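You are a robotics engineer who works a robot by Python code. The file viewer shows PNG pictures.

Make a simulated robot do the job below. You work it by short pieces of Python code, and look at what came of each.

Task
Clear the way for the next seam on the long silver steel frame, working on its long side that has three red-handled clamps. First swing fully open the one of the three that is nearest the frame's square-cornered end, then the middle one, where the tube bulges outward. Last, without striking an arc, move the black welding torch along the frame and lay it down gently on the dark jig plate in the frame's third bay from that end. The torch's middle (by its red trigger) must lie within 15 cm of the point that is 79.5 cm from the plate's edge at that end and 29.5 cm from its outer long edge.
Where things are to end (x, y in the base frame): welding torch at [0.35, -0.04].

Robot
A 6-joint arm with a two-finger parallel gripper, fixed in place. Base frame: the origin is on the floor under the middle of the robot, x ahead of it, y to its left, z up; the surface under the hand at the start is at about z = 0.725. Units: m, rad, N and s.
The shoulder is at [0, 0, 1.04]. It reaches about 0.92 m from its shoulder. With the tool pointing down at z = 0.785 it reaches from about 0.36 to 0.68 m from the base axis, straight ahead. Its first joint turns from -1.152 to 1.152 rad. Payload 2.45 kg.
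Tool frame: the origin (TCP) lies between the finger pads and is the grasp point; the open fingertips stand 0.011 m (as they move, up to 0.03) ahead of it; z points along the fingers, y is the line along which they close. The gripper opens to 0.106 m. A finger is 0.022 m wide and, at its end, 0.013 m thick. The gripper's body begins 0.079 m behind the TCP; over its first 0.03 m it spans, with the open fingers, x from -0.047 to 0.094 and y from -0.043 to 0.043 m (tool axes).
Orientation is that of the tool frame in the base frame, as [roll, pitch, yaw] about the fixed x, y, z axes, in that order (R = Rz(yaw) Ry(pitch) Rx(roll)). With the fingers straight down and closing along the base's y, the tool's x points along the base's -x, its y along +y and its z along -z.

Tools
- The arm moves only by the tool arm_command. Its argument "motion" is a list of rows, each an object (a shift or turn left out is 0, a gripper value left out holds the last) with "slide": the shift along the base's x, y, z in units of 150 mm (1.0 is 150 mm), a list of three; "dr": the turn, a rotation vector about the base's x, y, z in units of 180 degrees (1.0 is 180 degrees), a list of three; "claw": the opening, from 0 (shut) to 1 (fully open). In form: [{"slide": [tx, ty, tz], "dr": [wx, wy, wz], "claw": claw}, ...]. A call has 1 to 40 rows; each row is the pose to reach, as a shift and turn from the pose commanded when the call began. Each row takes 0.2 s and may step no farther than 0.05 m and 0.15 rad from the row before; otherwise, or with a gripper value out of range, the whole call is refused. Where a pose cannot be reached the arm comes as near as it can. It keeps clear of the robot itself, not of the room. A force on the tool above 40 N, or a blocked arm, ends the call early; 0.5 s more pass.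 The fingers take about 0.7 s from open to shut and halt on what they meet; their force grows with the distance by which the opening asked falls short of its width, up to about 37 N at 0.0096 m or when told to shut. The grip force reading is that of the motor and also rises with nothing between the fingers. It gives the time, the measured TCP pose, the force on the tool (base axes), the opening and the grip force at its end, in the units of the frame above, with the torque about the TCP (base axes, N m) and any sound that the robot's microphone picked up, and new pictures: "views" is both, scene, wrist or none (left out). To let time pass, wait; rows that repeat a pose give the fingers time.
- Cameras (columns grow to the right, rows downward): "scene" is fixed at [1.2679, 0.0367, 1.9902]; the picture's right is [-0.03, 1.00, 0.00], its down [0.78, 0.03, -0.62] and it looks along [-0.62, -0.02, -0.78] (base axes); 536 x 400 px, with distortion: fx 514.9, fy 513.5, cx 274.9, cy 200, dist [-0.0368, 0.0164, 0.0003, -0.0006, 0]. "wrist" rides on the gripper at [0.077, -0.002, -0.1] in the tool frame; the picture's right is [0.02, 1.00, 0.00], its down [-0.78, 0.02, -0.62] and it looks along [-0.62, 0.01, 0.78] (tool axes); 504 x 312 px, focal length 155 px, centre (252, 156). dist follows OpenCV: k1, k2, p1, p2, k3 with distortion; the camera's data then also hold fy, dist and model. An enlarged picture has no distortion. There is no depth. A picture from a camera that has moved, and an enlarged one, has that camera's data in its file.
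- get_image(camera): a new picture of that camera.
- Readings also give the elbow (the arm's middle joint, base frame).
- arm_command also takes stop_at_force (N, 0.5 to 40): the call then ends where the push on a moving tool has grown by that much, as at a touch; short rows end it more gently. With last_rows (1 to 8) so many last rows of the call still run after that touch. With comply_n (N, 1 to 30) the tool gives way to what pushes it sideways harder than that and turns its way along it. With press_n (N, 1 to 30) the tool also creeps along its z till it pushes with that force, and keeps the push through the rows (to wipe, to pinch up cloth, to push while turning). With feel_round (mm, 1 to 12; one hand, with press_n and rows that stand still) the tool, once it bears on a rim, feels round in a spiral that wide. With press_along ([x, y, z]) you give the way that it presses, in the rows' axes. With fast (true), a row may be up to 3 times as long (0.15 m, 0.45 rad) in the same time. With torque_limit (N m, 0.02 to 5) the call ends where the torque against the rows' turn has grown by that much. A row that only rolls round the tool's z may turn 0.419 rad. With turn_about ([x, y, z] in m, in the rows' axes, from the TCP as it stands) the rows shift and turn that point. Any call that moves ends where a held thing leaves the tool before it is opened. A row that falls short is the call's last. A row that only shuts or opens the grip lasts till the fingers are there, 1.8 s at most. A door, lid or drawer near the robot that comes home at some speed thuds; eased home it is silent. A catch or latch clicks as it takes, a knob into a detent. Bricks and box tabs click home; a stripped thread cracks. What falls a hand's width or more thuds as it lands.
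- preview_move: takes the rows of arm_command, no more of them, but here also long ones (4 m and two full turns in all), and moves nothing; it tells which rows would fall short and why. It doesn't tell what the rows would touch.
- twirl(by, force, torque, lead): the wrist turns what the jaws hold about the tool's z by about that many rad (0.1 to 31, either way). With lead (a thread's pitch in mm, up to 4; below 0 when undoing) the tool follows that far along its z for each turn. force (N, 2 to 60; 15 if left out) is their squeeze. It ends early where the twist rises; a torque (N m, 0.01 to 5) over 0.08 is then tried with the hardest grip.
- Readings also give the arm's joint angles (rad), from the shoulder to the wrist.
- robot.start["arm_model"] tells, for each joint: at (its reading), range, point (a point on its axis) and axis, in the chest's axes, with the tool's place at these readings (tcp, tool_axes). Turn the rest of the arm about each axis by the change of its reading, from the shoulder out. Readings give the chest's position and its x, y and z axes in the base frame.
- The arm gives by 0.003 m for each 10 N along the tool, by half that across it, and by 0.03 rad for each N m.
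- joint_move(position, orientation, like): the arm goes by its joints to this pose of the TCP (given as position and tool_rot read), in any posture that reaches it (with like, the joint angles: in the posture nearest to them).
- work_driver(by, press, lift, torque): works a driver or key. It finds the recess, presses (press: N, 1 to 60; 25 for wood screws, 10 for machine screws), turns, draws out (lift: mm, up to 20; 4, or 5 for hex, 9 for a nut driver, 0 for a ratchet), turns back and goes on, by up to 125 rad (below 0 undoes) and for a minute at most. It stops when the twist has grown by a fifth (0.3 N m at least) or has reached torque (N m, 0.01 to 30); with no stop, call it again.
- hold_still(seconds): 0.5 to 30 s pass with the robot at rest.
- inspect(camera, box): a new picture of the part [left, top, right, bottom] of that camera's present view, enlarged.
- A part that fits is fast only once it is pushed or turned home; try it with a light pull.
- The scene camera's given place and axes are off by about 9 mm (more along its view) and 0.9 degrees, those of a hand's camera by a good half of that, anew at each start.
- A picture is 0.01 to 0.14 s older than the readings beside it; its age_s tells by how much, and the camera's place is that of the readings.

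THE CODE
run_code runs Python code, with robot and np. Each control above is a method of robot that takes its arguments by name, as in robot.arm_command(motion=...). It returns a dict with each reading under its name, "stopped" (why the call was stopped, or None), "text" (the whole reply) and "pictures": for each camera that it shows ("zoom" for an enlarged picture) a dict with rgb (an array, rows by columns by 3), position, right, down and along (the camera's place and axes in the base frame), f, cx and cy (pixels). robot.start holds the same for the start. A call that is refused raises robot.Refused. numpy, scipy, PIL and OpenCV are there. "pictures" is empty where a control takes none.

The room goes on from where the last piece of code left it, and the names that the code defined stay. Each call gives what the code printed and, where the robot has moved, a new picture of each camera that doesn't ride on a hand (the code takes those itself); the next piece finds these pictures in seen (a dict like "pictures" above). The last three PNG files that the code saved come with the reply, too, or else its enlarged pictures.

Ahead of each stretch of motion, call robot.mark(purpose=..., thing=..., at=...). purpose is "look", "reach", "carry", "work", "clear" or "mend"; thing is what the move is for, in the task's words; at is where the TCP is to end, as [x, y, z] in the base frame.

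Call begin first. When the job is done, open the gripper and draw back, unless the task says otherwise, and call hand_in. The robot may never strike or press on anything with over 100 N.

Request:
begin()

```text
The code runs in /workdir/runs/start0.
time: 0.0
position: [0.4244, -0.119, 1.0737]
tool_rot: [-3.141, -0.001, -3.141]
contact_force: [0.2, 0.4, -0.7]
ft_torque: [-0.02, -0.02, -0.02]
width: 0.1059
grip_force: 0.1
joint angles: [0.274, 0.182, 0.0, 1.735, 0.0, 1.571, -0.274]
elbow: [0.0555, -0.0149, 1.3477]
chest position: [-0.0002, 0.0004, 1.0402]
chest axes: [[1.0, -0.0002, 0.0], [0.0002, 1.0, 0.0], [0.0, 0.0, 1.0]]
at 0 s; pictures: scene
```

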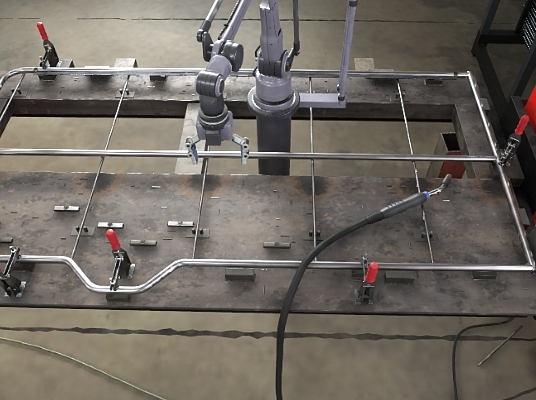

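```python
from PIL import Image
print(robot.start.keys())
print(robot.start['arm_model'])
print(robot.start['text'])
def save(p,name,scale=1):
    im=Image.fromarray(p['rgb'])
    if scale!=1: im=im.resize((int(im.width*scale),int(im.height*scale)),Image.LANCZOS)
    im.save(name)
s=robot.get_image(camera='scene')['pictures']['scene']
print({k:v for k,v in s.items() if k!='rgb'})
save(s,'scene.png',2.5)
w=robot.get_image(camera='wrist')['pictures']['wrist']
print({k:v for k,v in w.items() if k!='rgb'})
save(w,'wrist.png',2.5)
z=robot.inspect(camera='scene',box=[330,240,420,320])['pictures']['zoom']
print({k:v for k,v in z.items() if k!='rgb'},z['rgb'].shape)
save(z,'z.png')
```

```text
dict_keys(['stopped', 'text', 'time', 'position', 'tool_rot', 'contact_force', 'ft_torque', 'width', 'grip_force', 'joint angles', 'elbow', 'chest position', 'chest axes', 'pictures', 'arm_model'])
{'at': [0.27384, 0.18221, 0.0, 1.73416, 0.00017, 1.5701, -0.27384], 'range': [[-1.11701, 1.11701], [-0.90757, 1.46608], [0.0, 0.0], [0.48869, 2.9147], [-2.86234, 2.86234], [-2.00713, 2.00713], [-3.00197, 3.00197]], 'point': [[0.0, 0.0, -0.115], [0.0, 0.0, 0.0], [0.0163, -0.0046, 0.0921], [0.0544, -0.0153, 0.3068], [0.328, -0.0922, 0.26], [0.4243, -0.1192, 0.26], [0.4243, -0.1192, 0.196]], 'axis': [[0.0, 0.0, -1.0], [0.0, 0.0, 0.0], [0.0, 0.0, 0.0], [0.0, 0.0, 0.0], [0.9627, -0.2705, 0.0], [0.2705, 0.9627, 0.0002], [0.0008, 0.0, -1.0]], 'slides': [False, False, False, False, False, False, False], 'tcp': [0.4244, -0.1192, 0.034], 'tool_axes': [[-1.0, 0.0001, -0.0008], [0.0001, 1.0, 0.0], [0.0008, 0.0, -1.0]]}
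time: 0.0
position: [0.4244, -0.119, 1.0737]
tool_rot: [-3.141, -0.001, -3.141]
contact_force: [0.2, 0.4, -0.7]
ft_torque: [-0.02, -0.02, -0.02]
width: 0.1059
grip_force: 0.1
joint angles: [0.274, 0.182, 0.0, 1.735, 0.0, 1.571, -0.274]
elbow: [0.0555, -0.0149, 1.3477]
chest position: [-0.0002, 0.0004, 1.0402]
chest axes: [[1.0, -0.0002, 0.0], [0.0002, 1.0, 0.0], [0.0, 0.0, 1.0]]
{'position': array([1.2679, 0.0367, 1.9902]), 'right': array([-0.0329,  0.9995,  0.    ]), 'down': array([ 0.783 ,  0.0258, -0.6215]), 'along': array([-0.6212, -0.0204, -0.7834]), 'f': 514.9, 'cx': 274.9, 'cy': 200.0, 'fy': 513.5, 'dist': array([-0.0368,  0.0164,  0.0003, -0.0006,  0.    ]), 'model': 'radial', 'age_s': 0.129}
{'position': array([ 0.3483, -0.1202,  1.1739]), 'right': array([-2.130e-02,  9.998e-01,  6.000e-04]), 'down': array([0.7828, 0.0163, 0.622 ]), 'along': array([ 0.6218,  0.0137, -0.783 ]), 'f': 155.2, 'cx': 252.0, 'cy': 156.0, 'age_s': 0.018}
{'position': array([1.2679, 0.0367, 1.9902]), 'right': array([-0.0329,  0.9995,  0.    ]), 'down': array([ 0.783 ,  0.0258, -0.6215]), 'along': array([-0.6212, -0.0204, -0.7834]), 'f': 2523.7, 'cx': -224.7, 'cy': -196.9, 'age_s': 0.129} (396, 536, 3)
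at 0 s; pictures: scene.png, wrist.png, z.png
```

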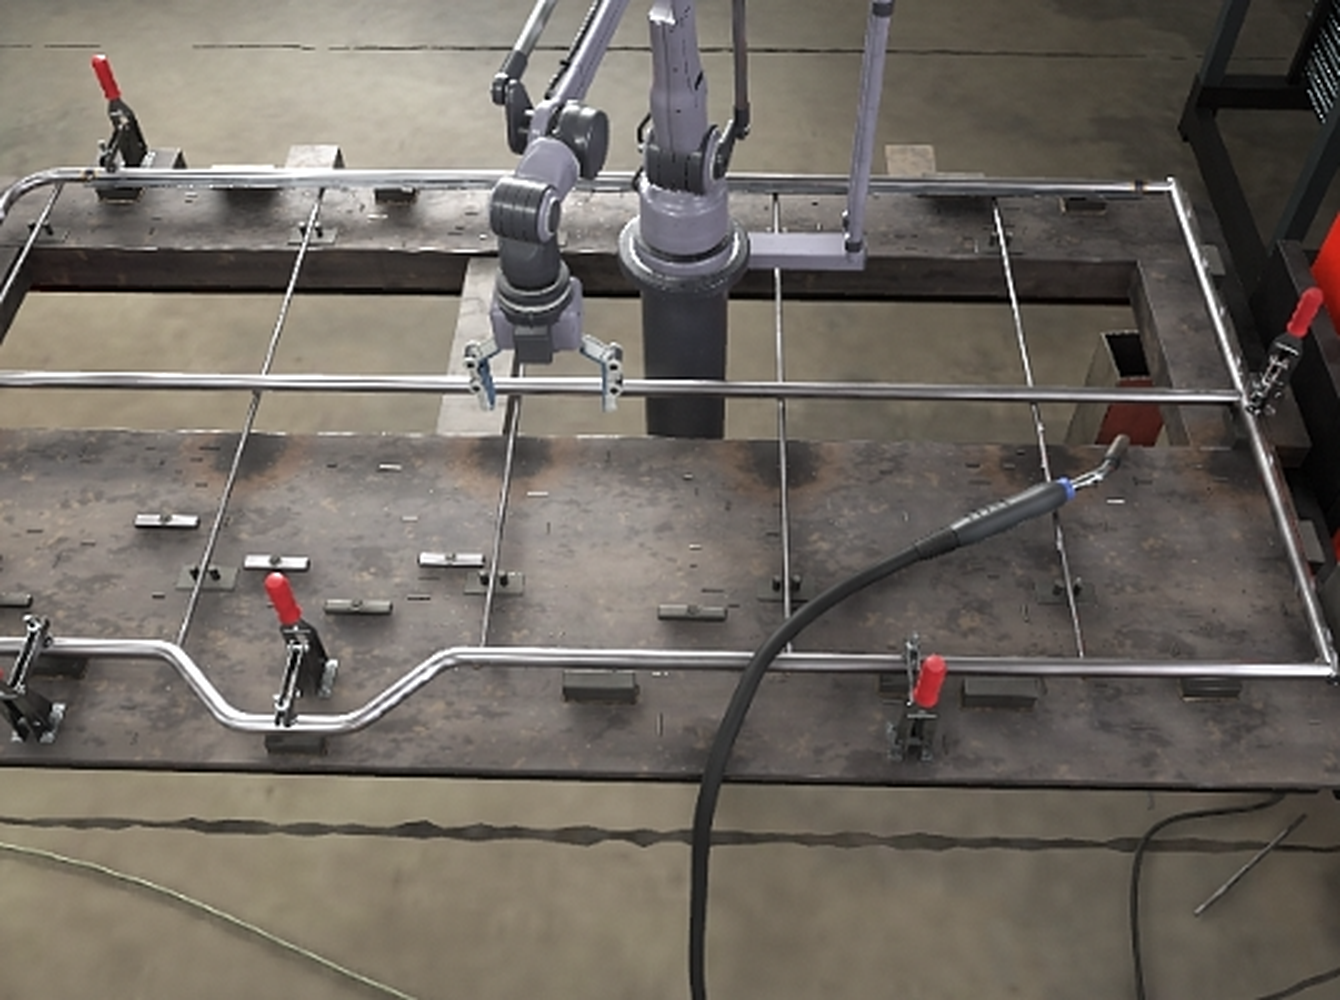

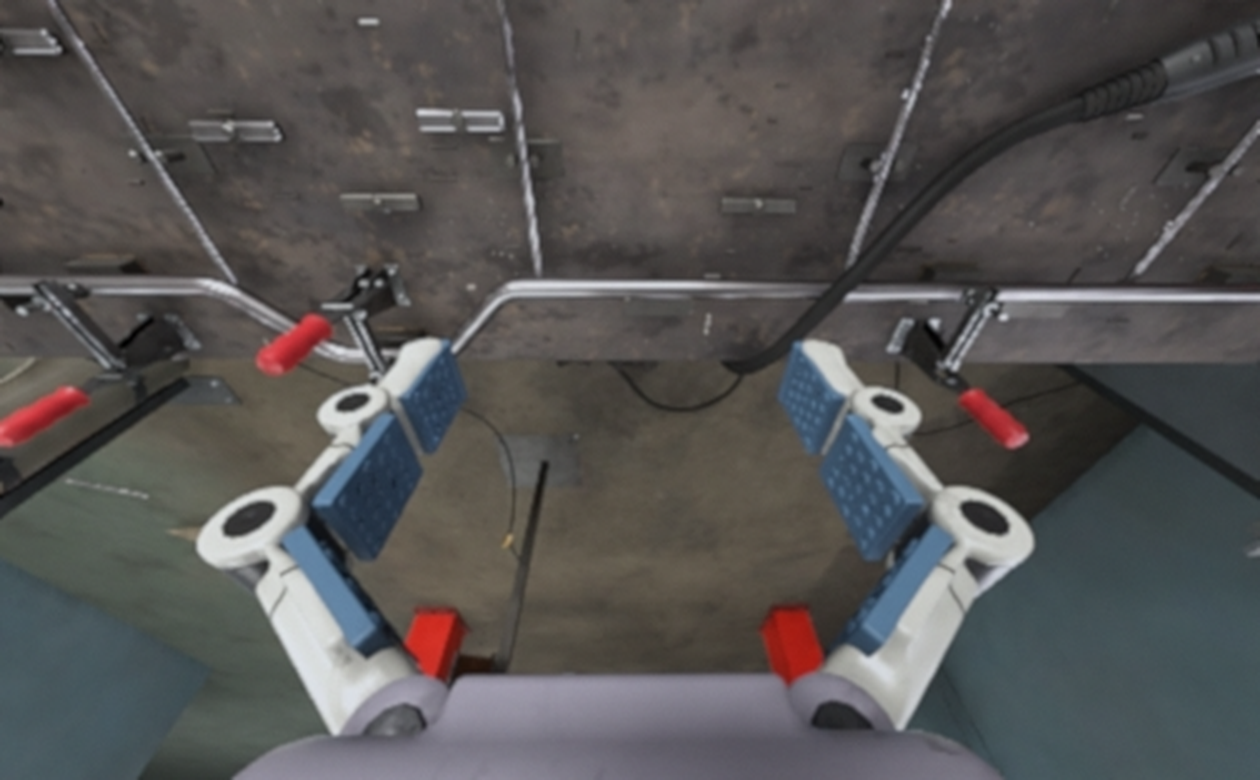

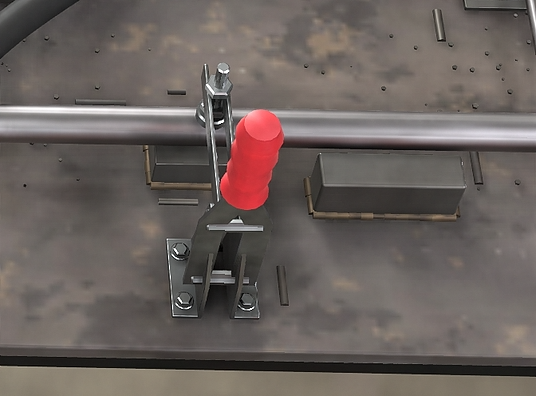

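```python
def zoom(cam,box,name=None,scale=2):
    z=robot.inspect(camera=cam,box=box)['pictures']['zoom']
    if name: save(z,name,scale)
    return z
A_s=zoom('scene',[335,248,415,308],'a.png')
B_s=zoom('scene',[70,222,180,304],'b.png')
C_s=zoom('scene',[466,108,536,172],'c.png')
for z in (A_s,B_s,C_s): print(z['rgb'].shape,z['f'],z['cx'],z['cy'])
```

```text
(396, 536, 3) 3361.6 -387.9 -314.3
(396, 536, 3) 2460.4 987.3 -105.8
(396, 536, 3) 3133.8 -1119.8 567.6
at 0 s; pictures: a.png, b.png, c.png
```

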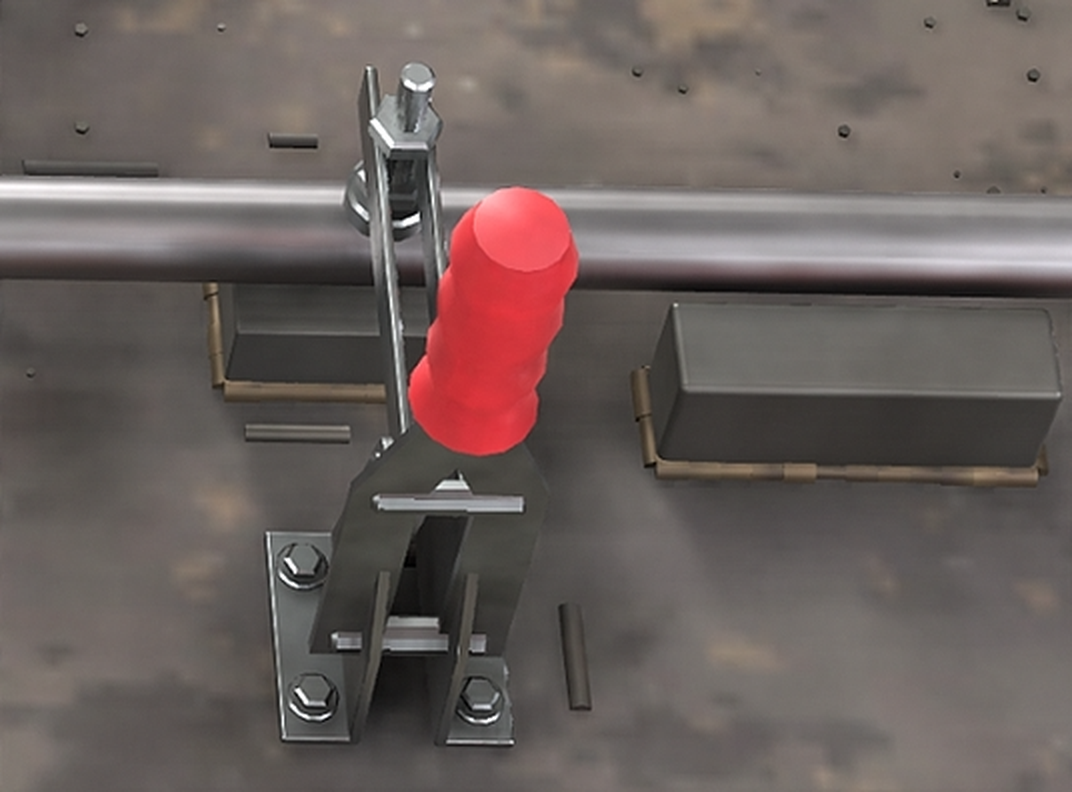

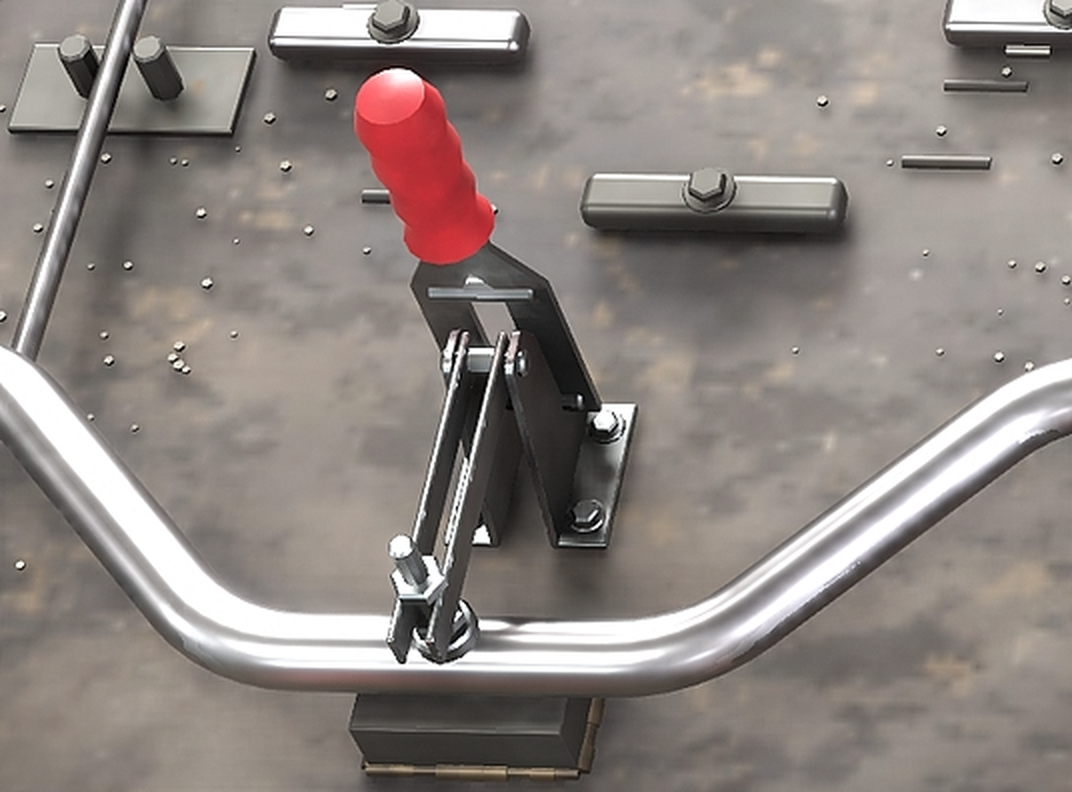

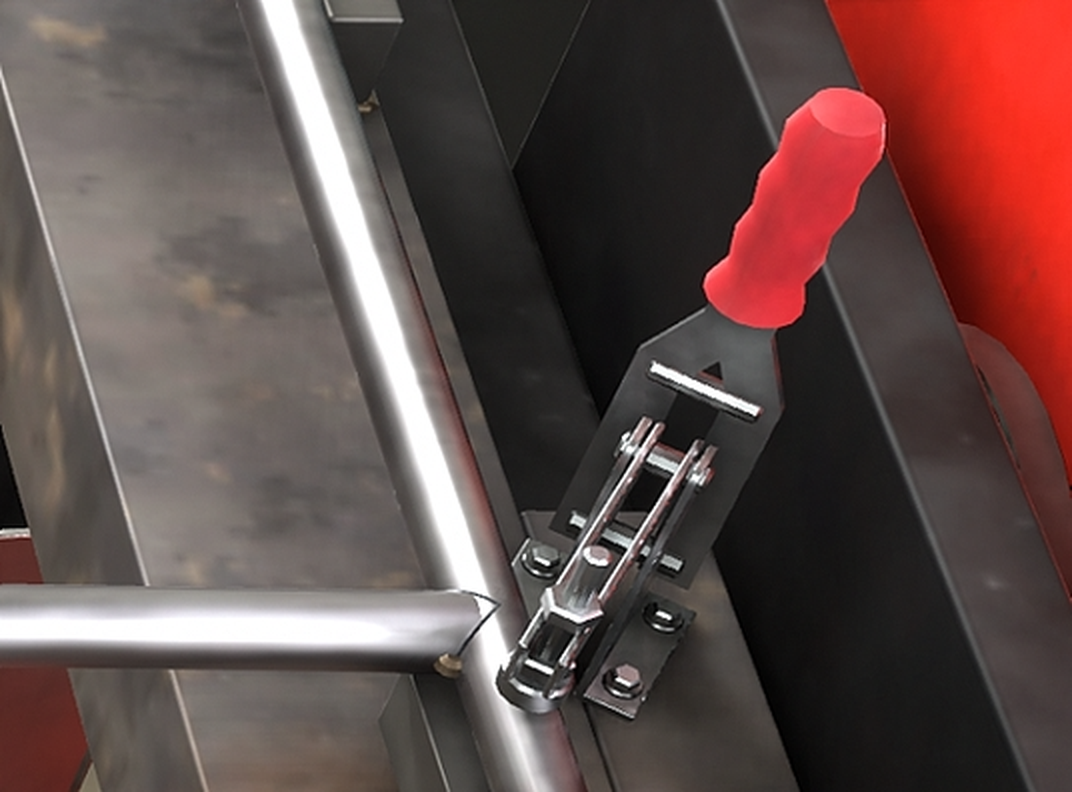

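```python
A_w=zoom('wrist',[330,105,440,185],'a.png')
B_w=zoom('wrist',[85,95,185,165],'b.png')
D_w=zoom('wrist',[0,105,100,185],'c.png')
for z in (A_w,B_w,D_w): print(z['rgb'].shape,z['f'],z['cx'],z['cy'])
```

```text
(312, 504, 3) 605.2 -266.7 198.9
(312, 504, 3) 691.7 773.5 271.9
(312, 504, 3) 605.2 982.8 198.9
at 0 s; pictures: a.png, b.png, c.png
```

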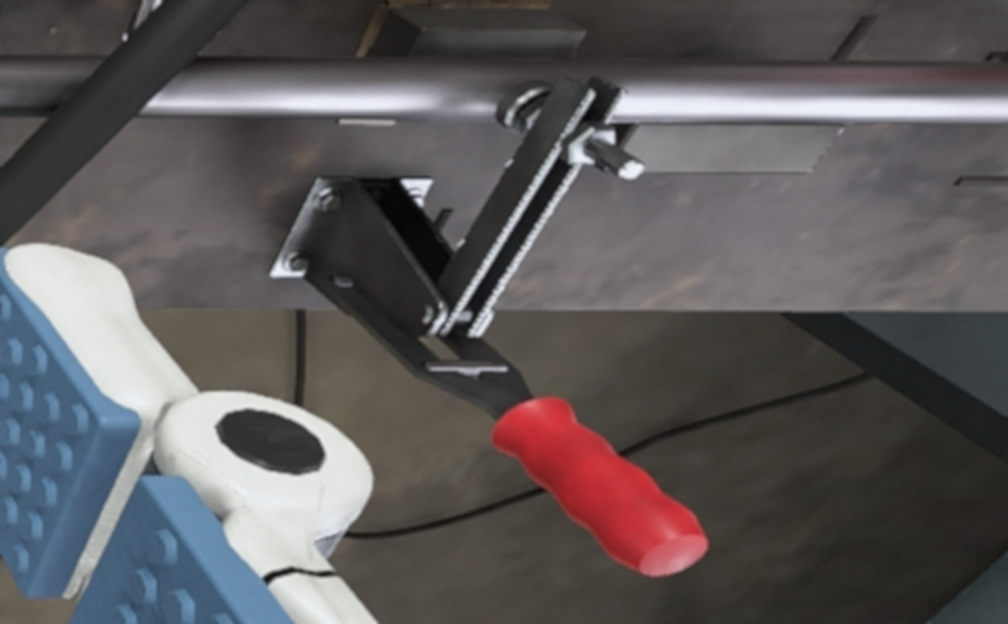

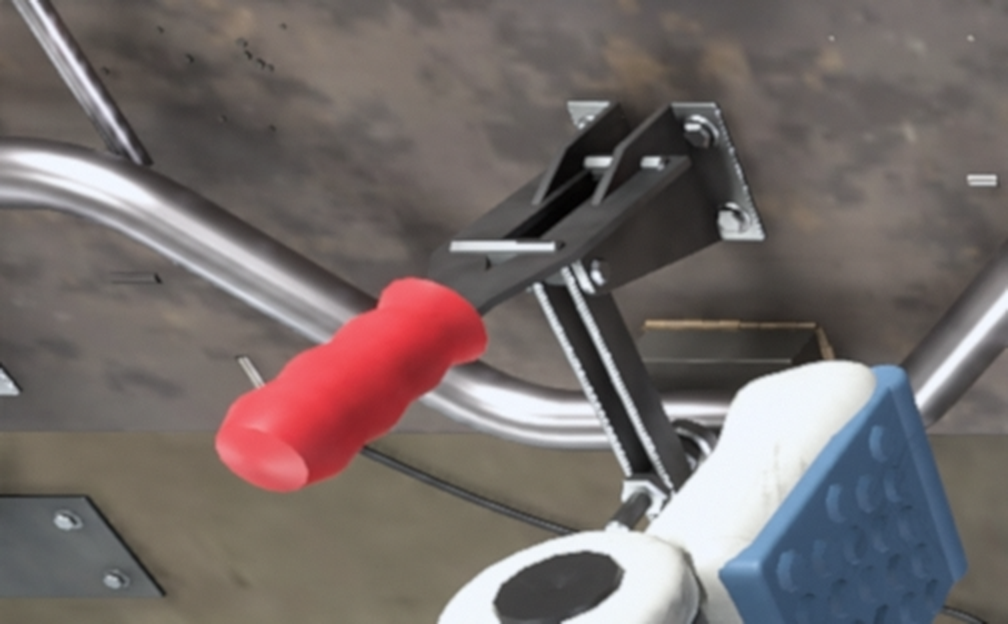

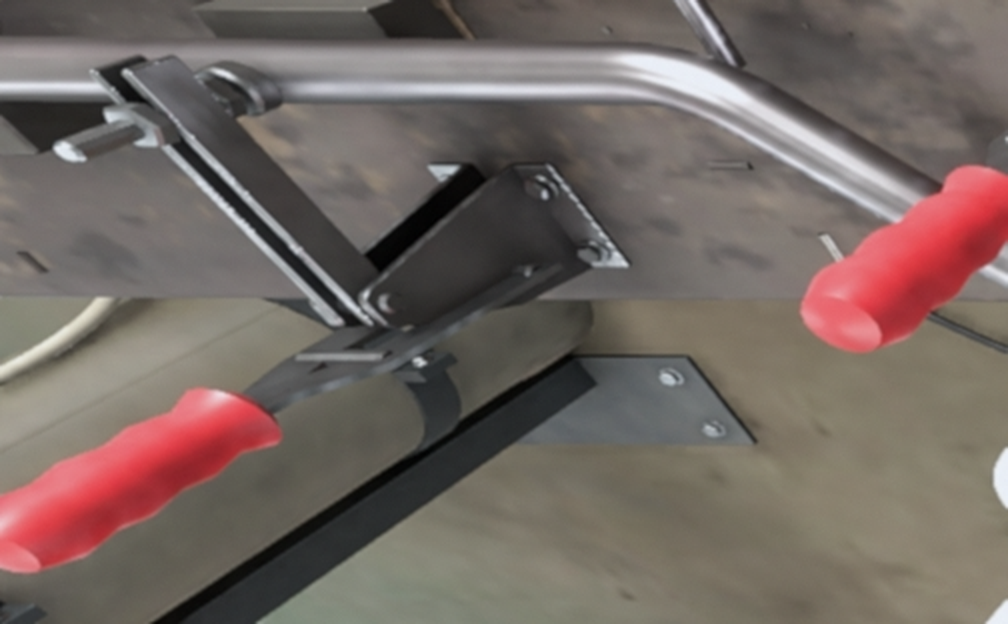

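```python
import cv2
np.set_printoptions(precision=4,suppress=True)
def ray(p,u,v,sc=1):
    if sc!=1: u=(u+0.5)/sc-0.5; v=(v+0.5)/sc-0.5
    if 'dist' in p:
        K=np.array([[p['f'],0,p['cx']],[0,p['fy'],p['cy']],[0,0,1]])
        x,y=cv2.undistortPoints(np.array([[[u,v]]],float),K,np.array(p['dist']))[0,0]
    else:
        x=(u-p['cx'])/p['f']; y=(v-p['cy'])/p['f']
    d=np.array(p['along'])+x*np.array(p['right'])+y*np.array(p['down'])
    return np.array(p['position']),d/np.linalg.norm(d)
def tri(*rays):
    A=np.zeros((3,3));b=np.zeros(3)
    for o,d in rays:
        M=np.eye(3)-np.outer(d,d);A+=M;b+=M@o
    X=np.linalg.solve(A,b)
    return X,[round(float(np.linalg.norm(np.cross(X-o,d))),4) for o,d in rays]
def onz(r,z):
    o,d=r; return o+d*(z-o[2])/d[2]
def proj(p,X):
    d=np.array(X)-p['position']; zc=d@p['along']
    return np.array([p['cx']+p['f']*(d@p['right'])/zc,p['cy']+p['f']*(d@p['down'])/zc])
PA={'top':((521,229),(675,555)),'spindle':((417,76),(630,170)),'c--':((266,533),(317,178)),'c+-':((281,740),(271,276)),
'b--':((303,560),(327,200)),'b+-':((313,690),(295,263)),'lowpin-':((333,641),(337,281)),'uppin-':((375,502),(430,369)),'uppin+':((523,504),(506,370)),'armpiv-':((380,448),(430,316))}
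PB={'top':((390,97),(262,458)),'c-+':((636,405),(716,103)),'c++':((607,545),(763,238)),'uppin-':((430,293),(452,246)),'uppin+':((533,294),(556,246)),'lowpin+':((582,402),(664,162)),'armpiv+':((522,364),(598,272)),'b-+':((604,422),(697,131)),'b++':((586,512),(731,217))}
for n,(P,s_,w_) in dict(A=(PA,A_s,A_w),B=(PB,B_s,B_w)).items():
    for k,(a,b) in P.items(): print(n,k,*tri(ray(s_,*a,2),ray(w_,*b,2)))
T_s=zoom('scene',[355,165,465,235],'a.png')
T_w=zoom('wrist',[404,0,504,62],'b.png')
E_s=zoom('scene',[15,15,95,85],'c.png')
```

```text
A top [0.609  0.256  0.9132] [0.0001, 0.0001]
A spindle [0.5223 0.2544 0.8281] [0.0011, 0.0011]
A c-- [0.5761 0.2315 0.7338] [0.0013, 0.0013]
A c+- [0.6233 0.2322 0.7338] [0.0005, 0.0005]
A b-- [0.5842 0.238  0.737 ] [0.0017, 0.0017]
A b+- [0.6142 0.238  0.7373] [0.0016, 0.0016]
A lowpin- [0.6115 0.2416 0.756 ] [0.0004, 0.0004]
A uppin- [0.6119 0.2425 0.8152] [0.0008, 0.0008]
A uppin+ [0.6117 0.2712 0.8153] [0.0005, 0.0005]
A armpiv- [0.5953 0.2442 0.804 ] [0.0017, 0.0017]
B top [ 0.5344 -0.4082  0.9158] [0.0003, 0.0003]
B c-+ [ 0.5196 -0.384   0.7369] [0.0001, 0.0001]
B c++ [ 0.5666 -0.3835  0.7373] [0.0006, 0.0006]
B uppin- [ 0.5317 -0.4239  0.8159] [0.0009, 0.0009]
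B uppin+ [ 0.5311 -0.3948  0.8158] [0.0009, 0.0009]
B lowpin+ [ 0.531  -0.3938  0.7575] [0.0007, 0.0007]
B armpiv+ [ 0.5462 -0.3972  0.8022] [0.0002, 0.0002]
B b-+ [ 0.5277 -0.3912  0.7403] [0.0, 0.0]
B b++ [ 0.5577 -0.3905  0.7401] [0.0002, 0.0002]
at 0 s; pictures: a.png, b.png, c.png
```

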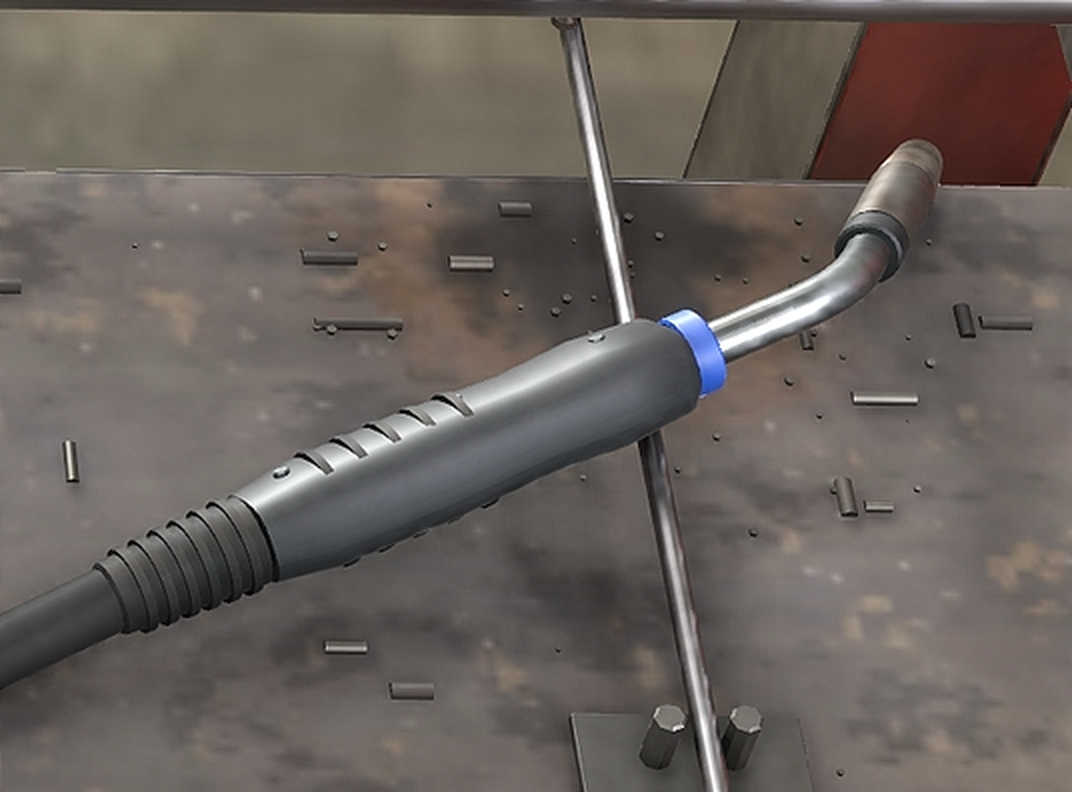

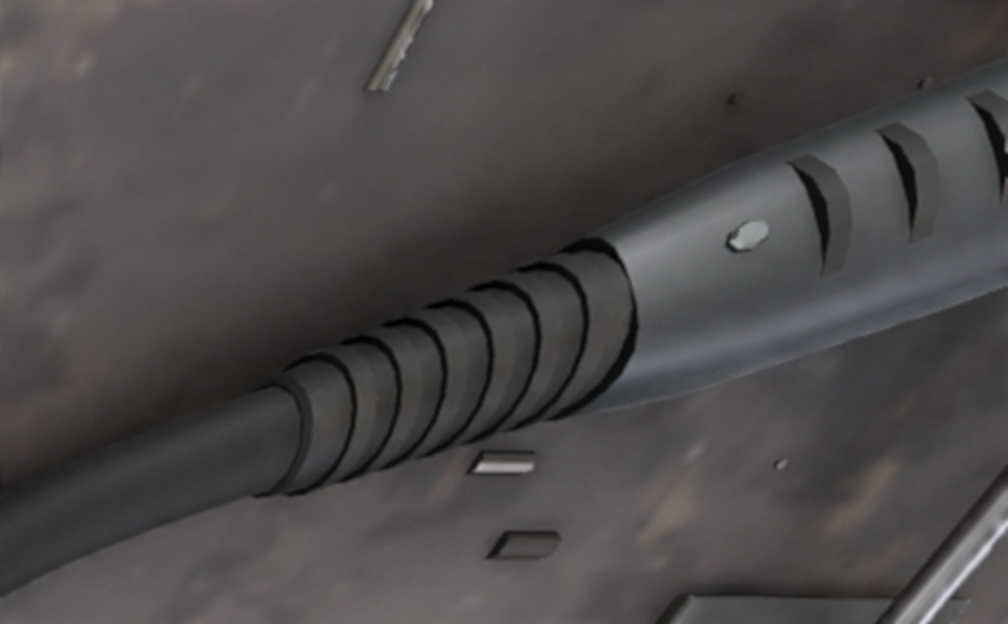

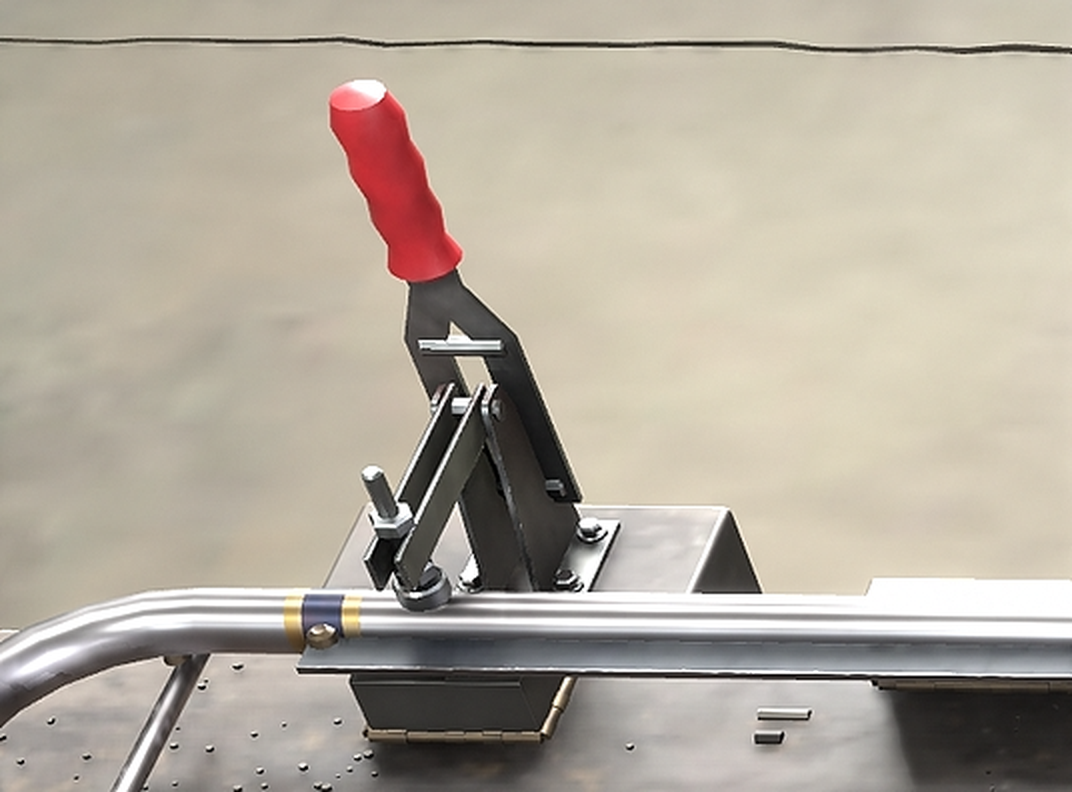

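```python
from scipy.spatial.transform import Rotation as Rot, Slerp
G_s=zoom('scene',[175,105,260,170],'a.png')
G_w=zoom('wrist',[110,125,210,230],'b.png')
G_w2=zoom('wrist',[294,125,394,230],'c.png')
R0=np.diag([-1.,1,-1])
def Rtool(tilt,yaw): # yaw about base z first, then lean the fingers toward +x
    return Rot.from_euler('y',-tilt,degrees=True).as_matrix()@Rot.from_euler('z',yaw,degrees=True).as_matrix()@R0
cmd={'p':np.array(robot.start['position']),'R':Rot.from_euler('xyz',robot.start['tool_rot']).as_matrix()}
def rows_of(poses,base=None):
    base=base or cmd
    out=[]
    for p,R,c in poses:
        r={'slide':((np.array(p)-base['p'])/0.15).tolist(),'dr':(Rot.from_matrix(R@base['R'].T).as_rotvec()/np.pi).tolist()}
        if c is not None: r['claw']=float(c)
        out.append(r)
    return out
pivA=np.array([0.6115,0.256,0.752])
def arcA(phi,tilt,r=0.14,s=0.012):
    R=Rtool(tilt,180);a=np.radians(phi)
    return pivA+r*np.array([np.sin(a),0,np.cos(a)])-s*R[:,2],R,None
for tilt in (26,30,33,36,40):
    g,R,_=arcA(0,tilt)
    ps=[(cmd['p']+(g-0.06*R[:,2]-cmd['p'])*t,Rtool(tilt*t,180*t),None) for t in (0.25,0.5,0.75,1)]+[arcA(ph,tilt) for ph in range(0,100,10)]
    print(tilt,robot.preview_move(motion=rows_of(ps))['text'])
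```

```text
26 would fall short: row 13, 14 (row 13: joint 2 at its end (1 is at the shoulder); short by 0.013 m and 0.0 rad; no clear posture reaches the last pose from here; it does with the tool turned by [0.0, -0.524, 0.0] rad about the base axes)
30 would fall short: row 14 (row 14: joint 2 at its end (1 is at the shoulder); short by 0.013 m and 0.0 rad; no clear posture reaches the last pose from here; it does with the tool turned by [0.157, -0.192, 0.087] rad about the base axes)
33 every row is in reach
36 every row is in reach
40 every row is in reach
at 0 s; pictures: scene, a.png, b.png, c.png
```

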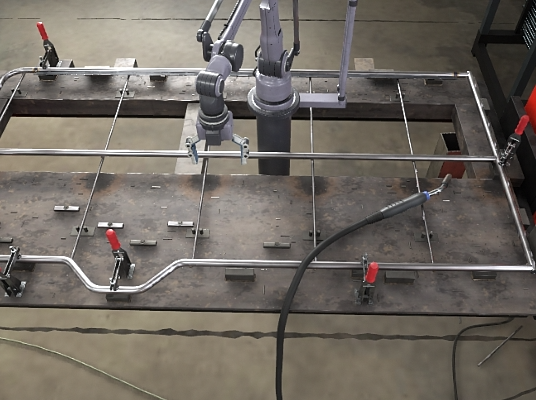

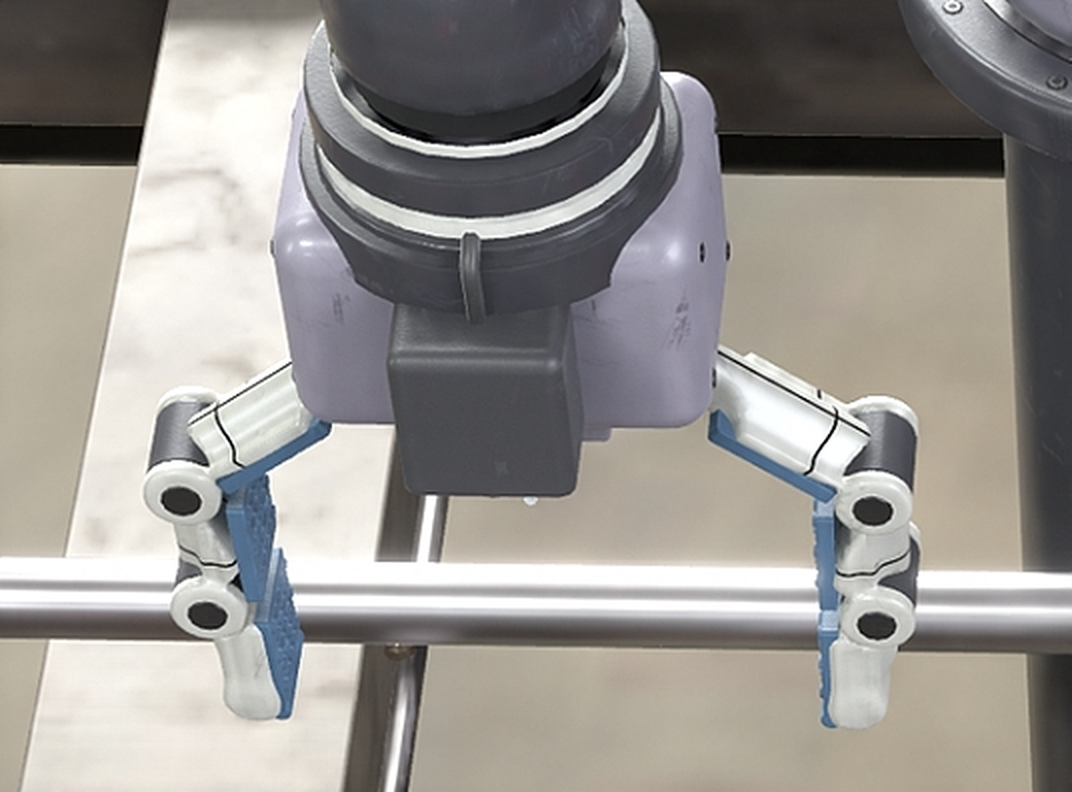

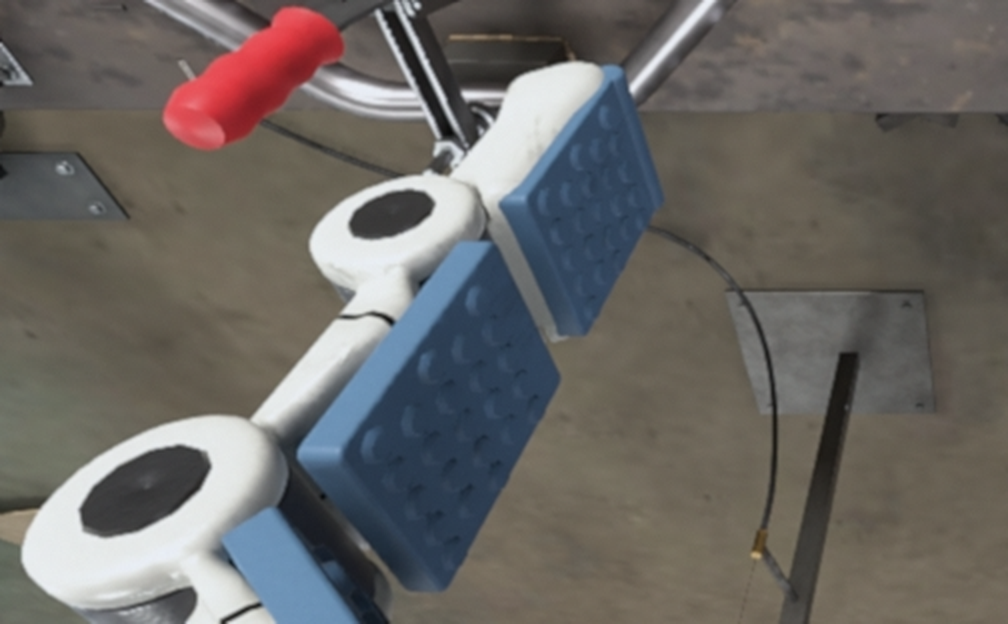

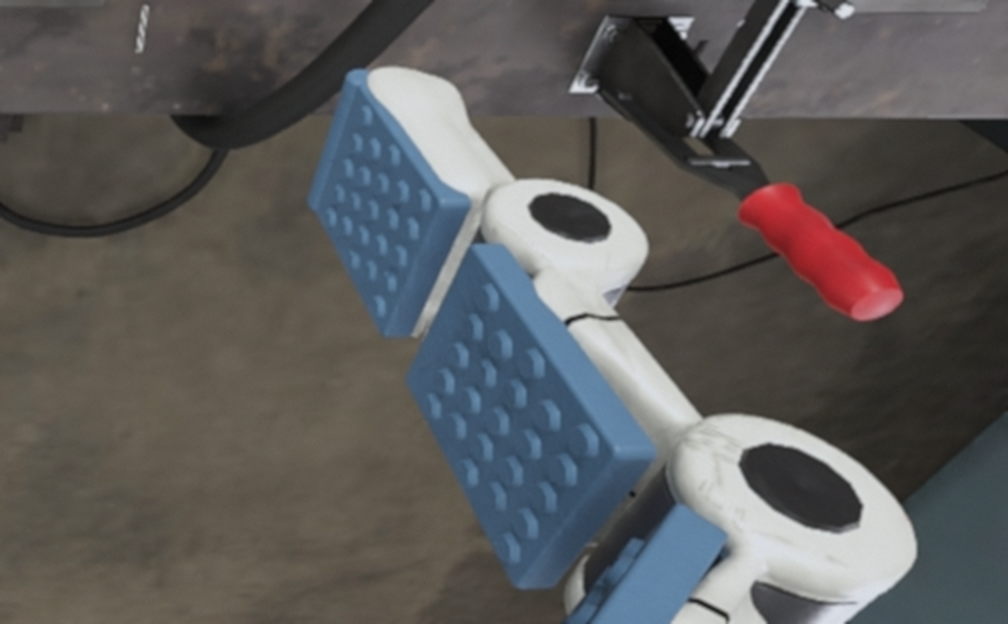

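```python
def ony(r,y):
    o,d=r; return o+d*(y-o[1])/d[1]
def totool(X): return cmd['R'].T@(X-cmd['p'])
for uv in [(620,68),(663,202),(587,334),(520,200),(493,243),(560,378),(445,590),(335,460)]:
    print(totool(ony(ray(G_w,*uv,2),cmd['p'][1]-0.054)))
for uv in [(350,71),(309,203),(386,335),(450,200),(473,245),(407,378),(517,587),(620,455)]:
    print(totool(ony(ray(G_w2,*uv,2),cmd['p'][1]+0.054)))
# own kinematic model
am=robot.start['arm_model'];q0=np.array(am['at']);pts=np.array(am['point']);ax=np.array(am['axis'],float)
pitch=np.array([0.2705,0.9627,0]);ax[1]=pitch;ax[3]=pitch
def fk(q,full=False):
    R=np.eye(3);t=np.zeros(3);P=[]
    for i in range(7):
        P.append(R@pts[i]+t+[0,0,1.04])
        if i==2: continue
        Ri=Rot.from_rotvec(ax[i]/np.linalg.norm(ax[i])*(q[i]-q0[i])).as_matrix()
        t=t+R@(pts[i]-Ri@pts[i]);R=R@Ri
    p=R@np.array(am['tcp'])+t+[0,0,1.04];Rt=R@np.array(am['tool_axes']).T
    return (p,Rt,P) if full else (p,Rt)
from scipy.optimize import least_squares
def ik(p,R,q):
    def f(x):
        pp,RR=fk(x);return np.r_[pp-p,0.3*Rot.from_matrix(RR@R.T).as_rotvec(),x[2]]
    r=least_squares(f,q);return r.x,np.linalg.norm(r.fun)
tilt=30
g,R,_=arcA(0,tilt)
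ps=[(cmd['p']+(g-0.06*R[:,2]-cmd['p'])*t,Rtool(tilt*t,180*t),None) for t in np.linspace(0.1,1,10)]+[arcA(ph,tilt) for ph in range(0,100,10)]
q=q0.copy()
for p,R,_ in ps:
    q,e=ik(p,R,q);print(p,q,round(e,4))
```

```text
[ 0.0144 -0.054  -0.0003]
[-0.0076 -0.054  -0.0001]
[-0.0062 -0.054  -0.0262]
[ 0.0154 -0.054  -0.0275]
[ 0.015  -0.054  -0.0336]
[-0.0055 -0.054  -0.0333]
[-0.0051 -0.054  -0.0579]
[ 0.0154 -0.054  -0.0585]
[0.0109 0.054  0.0083]
[-0.0119  0.054   0.0075]
[-0.0088  0.054  -0.022 ]
[ 0.0133  0.054  -0.0224]
[ 0.0125  0.054  -0.0288]
[-0.0088  0.054  -0.0288]
[-0.0075  0.054  -0.0552]
[ 0.0135  0.054  -0.0552]
[ 0.4395 -0.0815  1.0618] [ 0.1882  0.171   0.      1.7797  0.0098  1.4851 -0.5031] 0.0
[ 0.4546 -0.044   1.0498] [ 0.1016  0.1713  0.      1.8131  0.0107  1.3987 -0.7313] 0.0
[ 0.4697 -0.0065  1.0379] [ 0.0148  0.1839 -0.      1.8343  0.0024  1.3121 -0.9578] 0.0
[0.4848 0.031  1.026 ] [-0.0708  0.2087  0.      1.8429 -0.0157  1.2268 -1.1822] 0.0
[0.5    0.0685 1.014 ] [-0.1541  0.2454  0.      1.8386 -0.0437  1.1447 -1.4039] 0.0
[0.5151 0.106  1.0021] [-0.2339  0.2935 -0.      1.8211 -0.0819  1.0678 -1.6227] 0.0
[0.5302 0.1435 0.9902] [-0.3094  0.3522 -0.      1.79   -0.1302  0.9983 -1.8384] 0.0
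[0.5453 0.181  0.9782] [-0.38    0.4206  0.      1.7448 -0.1882  0.9382 -2.0514] 0.0
[0.5604 0.2185 0.9663] [-0.4454  0.498  -0.      1.6851 -0.2546  0.8892 -2.2628] 0.0
[0.5755 0.256  0.9544] [-0.5057  0.5838 -0.      1.6099 -0.3274  0.8529 -2.4748] 0.0
[0.6055 0.256  0.9024] [-0.4795  0.7344  0.      1.5253 -0.3334  0.7824 -2.4778] 0.0
[0.6298 0.256  0.9003] [-0.46    0.8037 -0.      1.4192 -0.3111  0.8115 -2.5186] 0.0
[0.6534 0.256  0.8939] [-0.4425  0.8812 -0.      1.3086 -0.2922  0.8381 -2.5537] 0.0
[0.6755 0.256  0.8836] [-0.4272  0.9653  0.      1.1949 -0.2763  0.8623 -2.5837] 0.0
[0.6955 0.256  0.8696] [-0.4142  1.0543 -0.      1.0798 -0.2632  0.8841 -2.6087] 0.0
[0.7127 0.256  0.8524] [-0.4035  1.1463  0.      0.9652 -0.2527  0.9034 -2.6291] 0.0
[0.7267 0.256  0.8324] [-0.3953  1.2392  0.      0.8534 -0.2445  0.9196 -2.6449] 0.0
[0.7371 0.256  0.8103] [-0.3894  1.3301 -0.      0.7488 -0.2388  0.9316 -2.656 ] 0.0
[0.7434 0.256  0.7867] [-0.3859  1.4146 -0.      0.6582 -0.2358  0.9367 -2.662 ] 0.0
[0.7455 0.256  0.7624] [-0.3847  1.4854  0.      0.5938 -0.2362  0.9302 -2.6616] 0.0
at 0 s; pictures: none, as the robot has not moved
```

```python
def ease(n,k=4):
    w=np.minimum(np.minimum(np.arange(1,n+1),np.arange(n,0,-1)),k).astype(float)
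    return np.cumsum(w)/w.sum()
def meas(r): return np.array(r['position']),Rot.from_euler('xyz',r['tool_rot']).as_matrix()
def go(poses,**kw):
    global last
    r=robot.arm_command(motion=rows_of(poses),**kw);last=r
    if r['stopped']: cmd['p'],cmd['R']=meas(r)
    else: cmd['p'],cmd['R']=np.array(poses[-1][0]),poses[-1][1]
    print(r['text']);return r
g,R,_=arcA(0,30);pre=g-0.06*R[:,2];p0=cmd['p'].copy()
c1=pre-0.07*R[:,2]
ps=[((1-t)**2*p0+2*t*(1-t)*(0.35*p0+0.65*c1)+t*t*pre,Rtool(30*t,180*t),1-0.4*t) for t in ease(26)]
print(robot.preview_move(motion=rows_of(ps))['text'])
robot.mark(purpose='reach',thing='red-handled clamp nearest the square-cornered end',at=g.tolist())
r=go(ps,views='wrist')
save(r['pictures']['wrist'],'a.png',2)
W1=r['pictures']['wrist']
print(proj(W1,[0.611,0.256,0.913]),proj(W1,pivA))
```

```text
every row is in reach
time: 5.8
position: [0.5752, 0.2561, 0.9536]
tool_rot: [3.137, -0.526, 0.002]
contact_force: [-0.1, -0.5, 0.6]
ft_torque: [0.01, 0.0, 0.01]
width: 0.0626
grip_force: 0.0
joint angles: [-0.508, 0.614, 0.0, 2.1, -0.279, 1.119, -2.569]
elbow: [0.1568, 0.0868, 1.2952]
joints allow a turn about the tool's z of: [5.585, -0.349]
chest position: [-0.0002, 0.0004, 1.0402]
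chest axes: [[1.0, 0.0, 0.0], [0.0, 1.0, 0.0], [0.0, 0.0, 1.0]]
[252.202 114.217] [250.8603 123.4354]
at 6 s; pictures: scene, a.png
```

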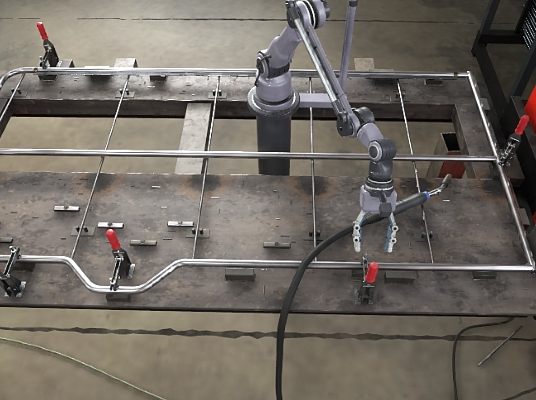

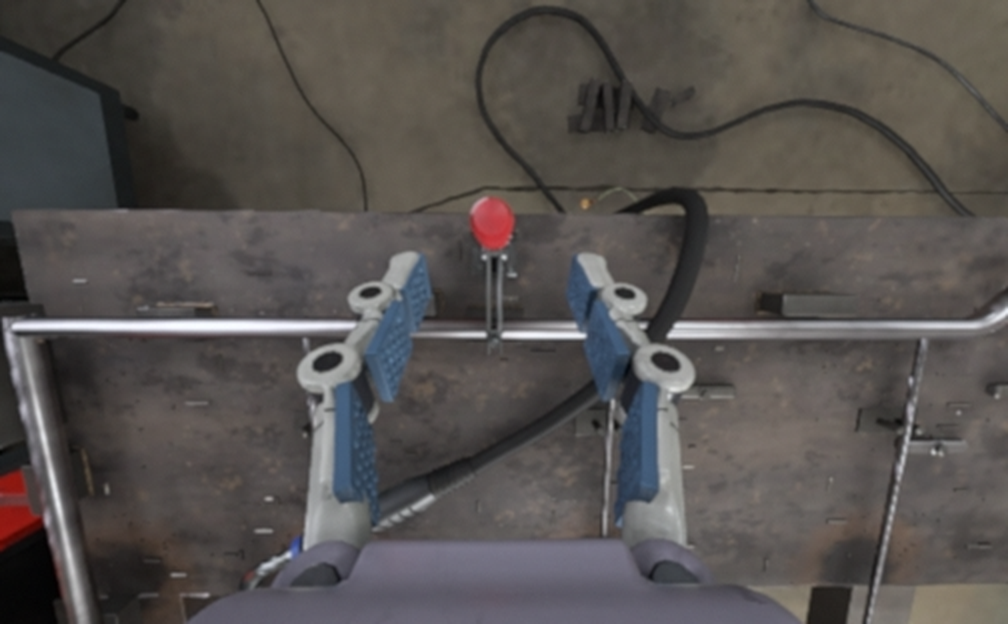

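```python
A_w1=zoom('wrist',[200,92,300,182],'a.png',2.5)
G_s1=zoom('scene',[330,200,430,310],'b.png')
T_w1=zoom('wrist',[110,205,260,305],'c.png')
pose1=meas(last)
```

```text
at 6 s; pictures: a.png, b.png, c.png
```

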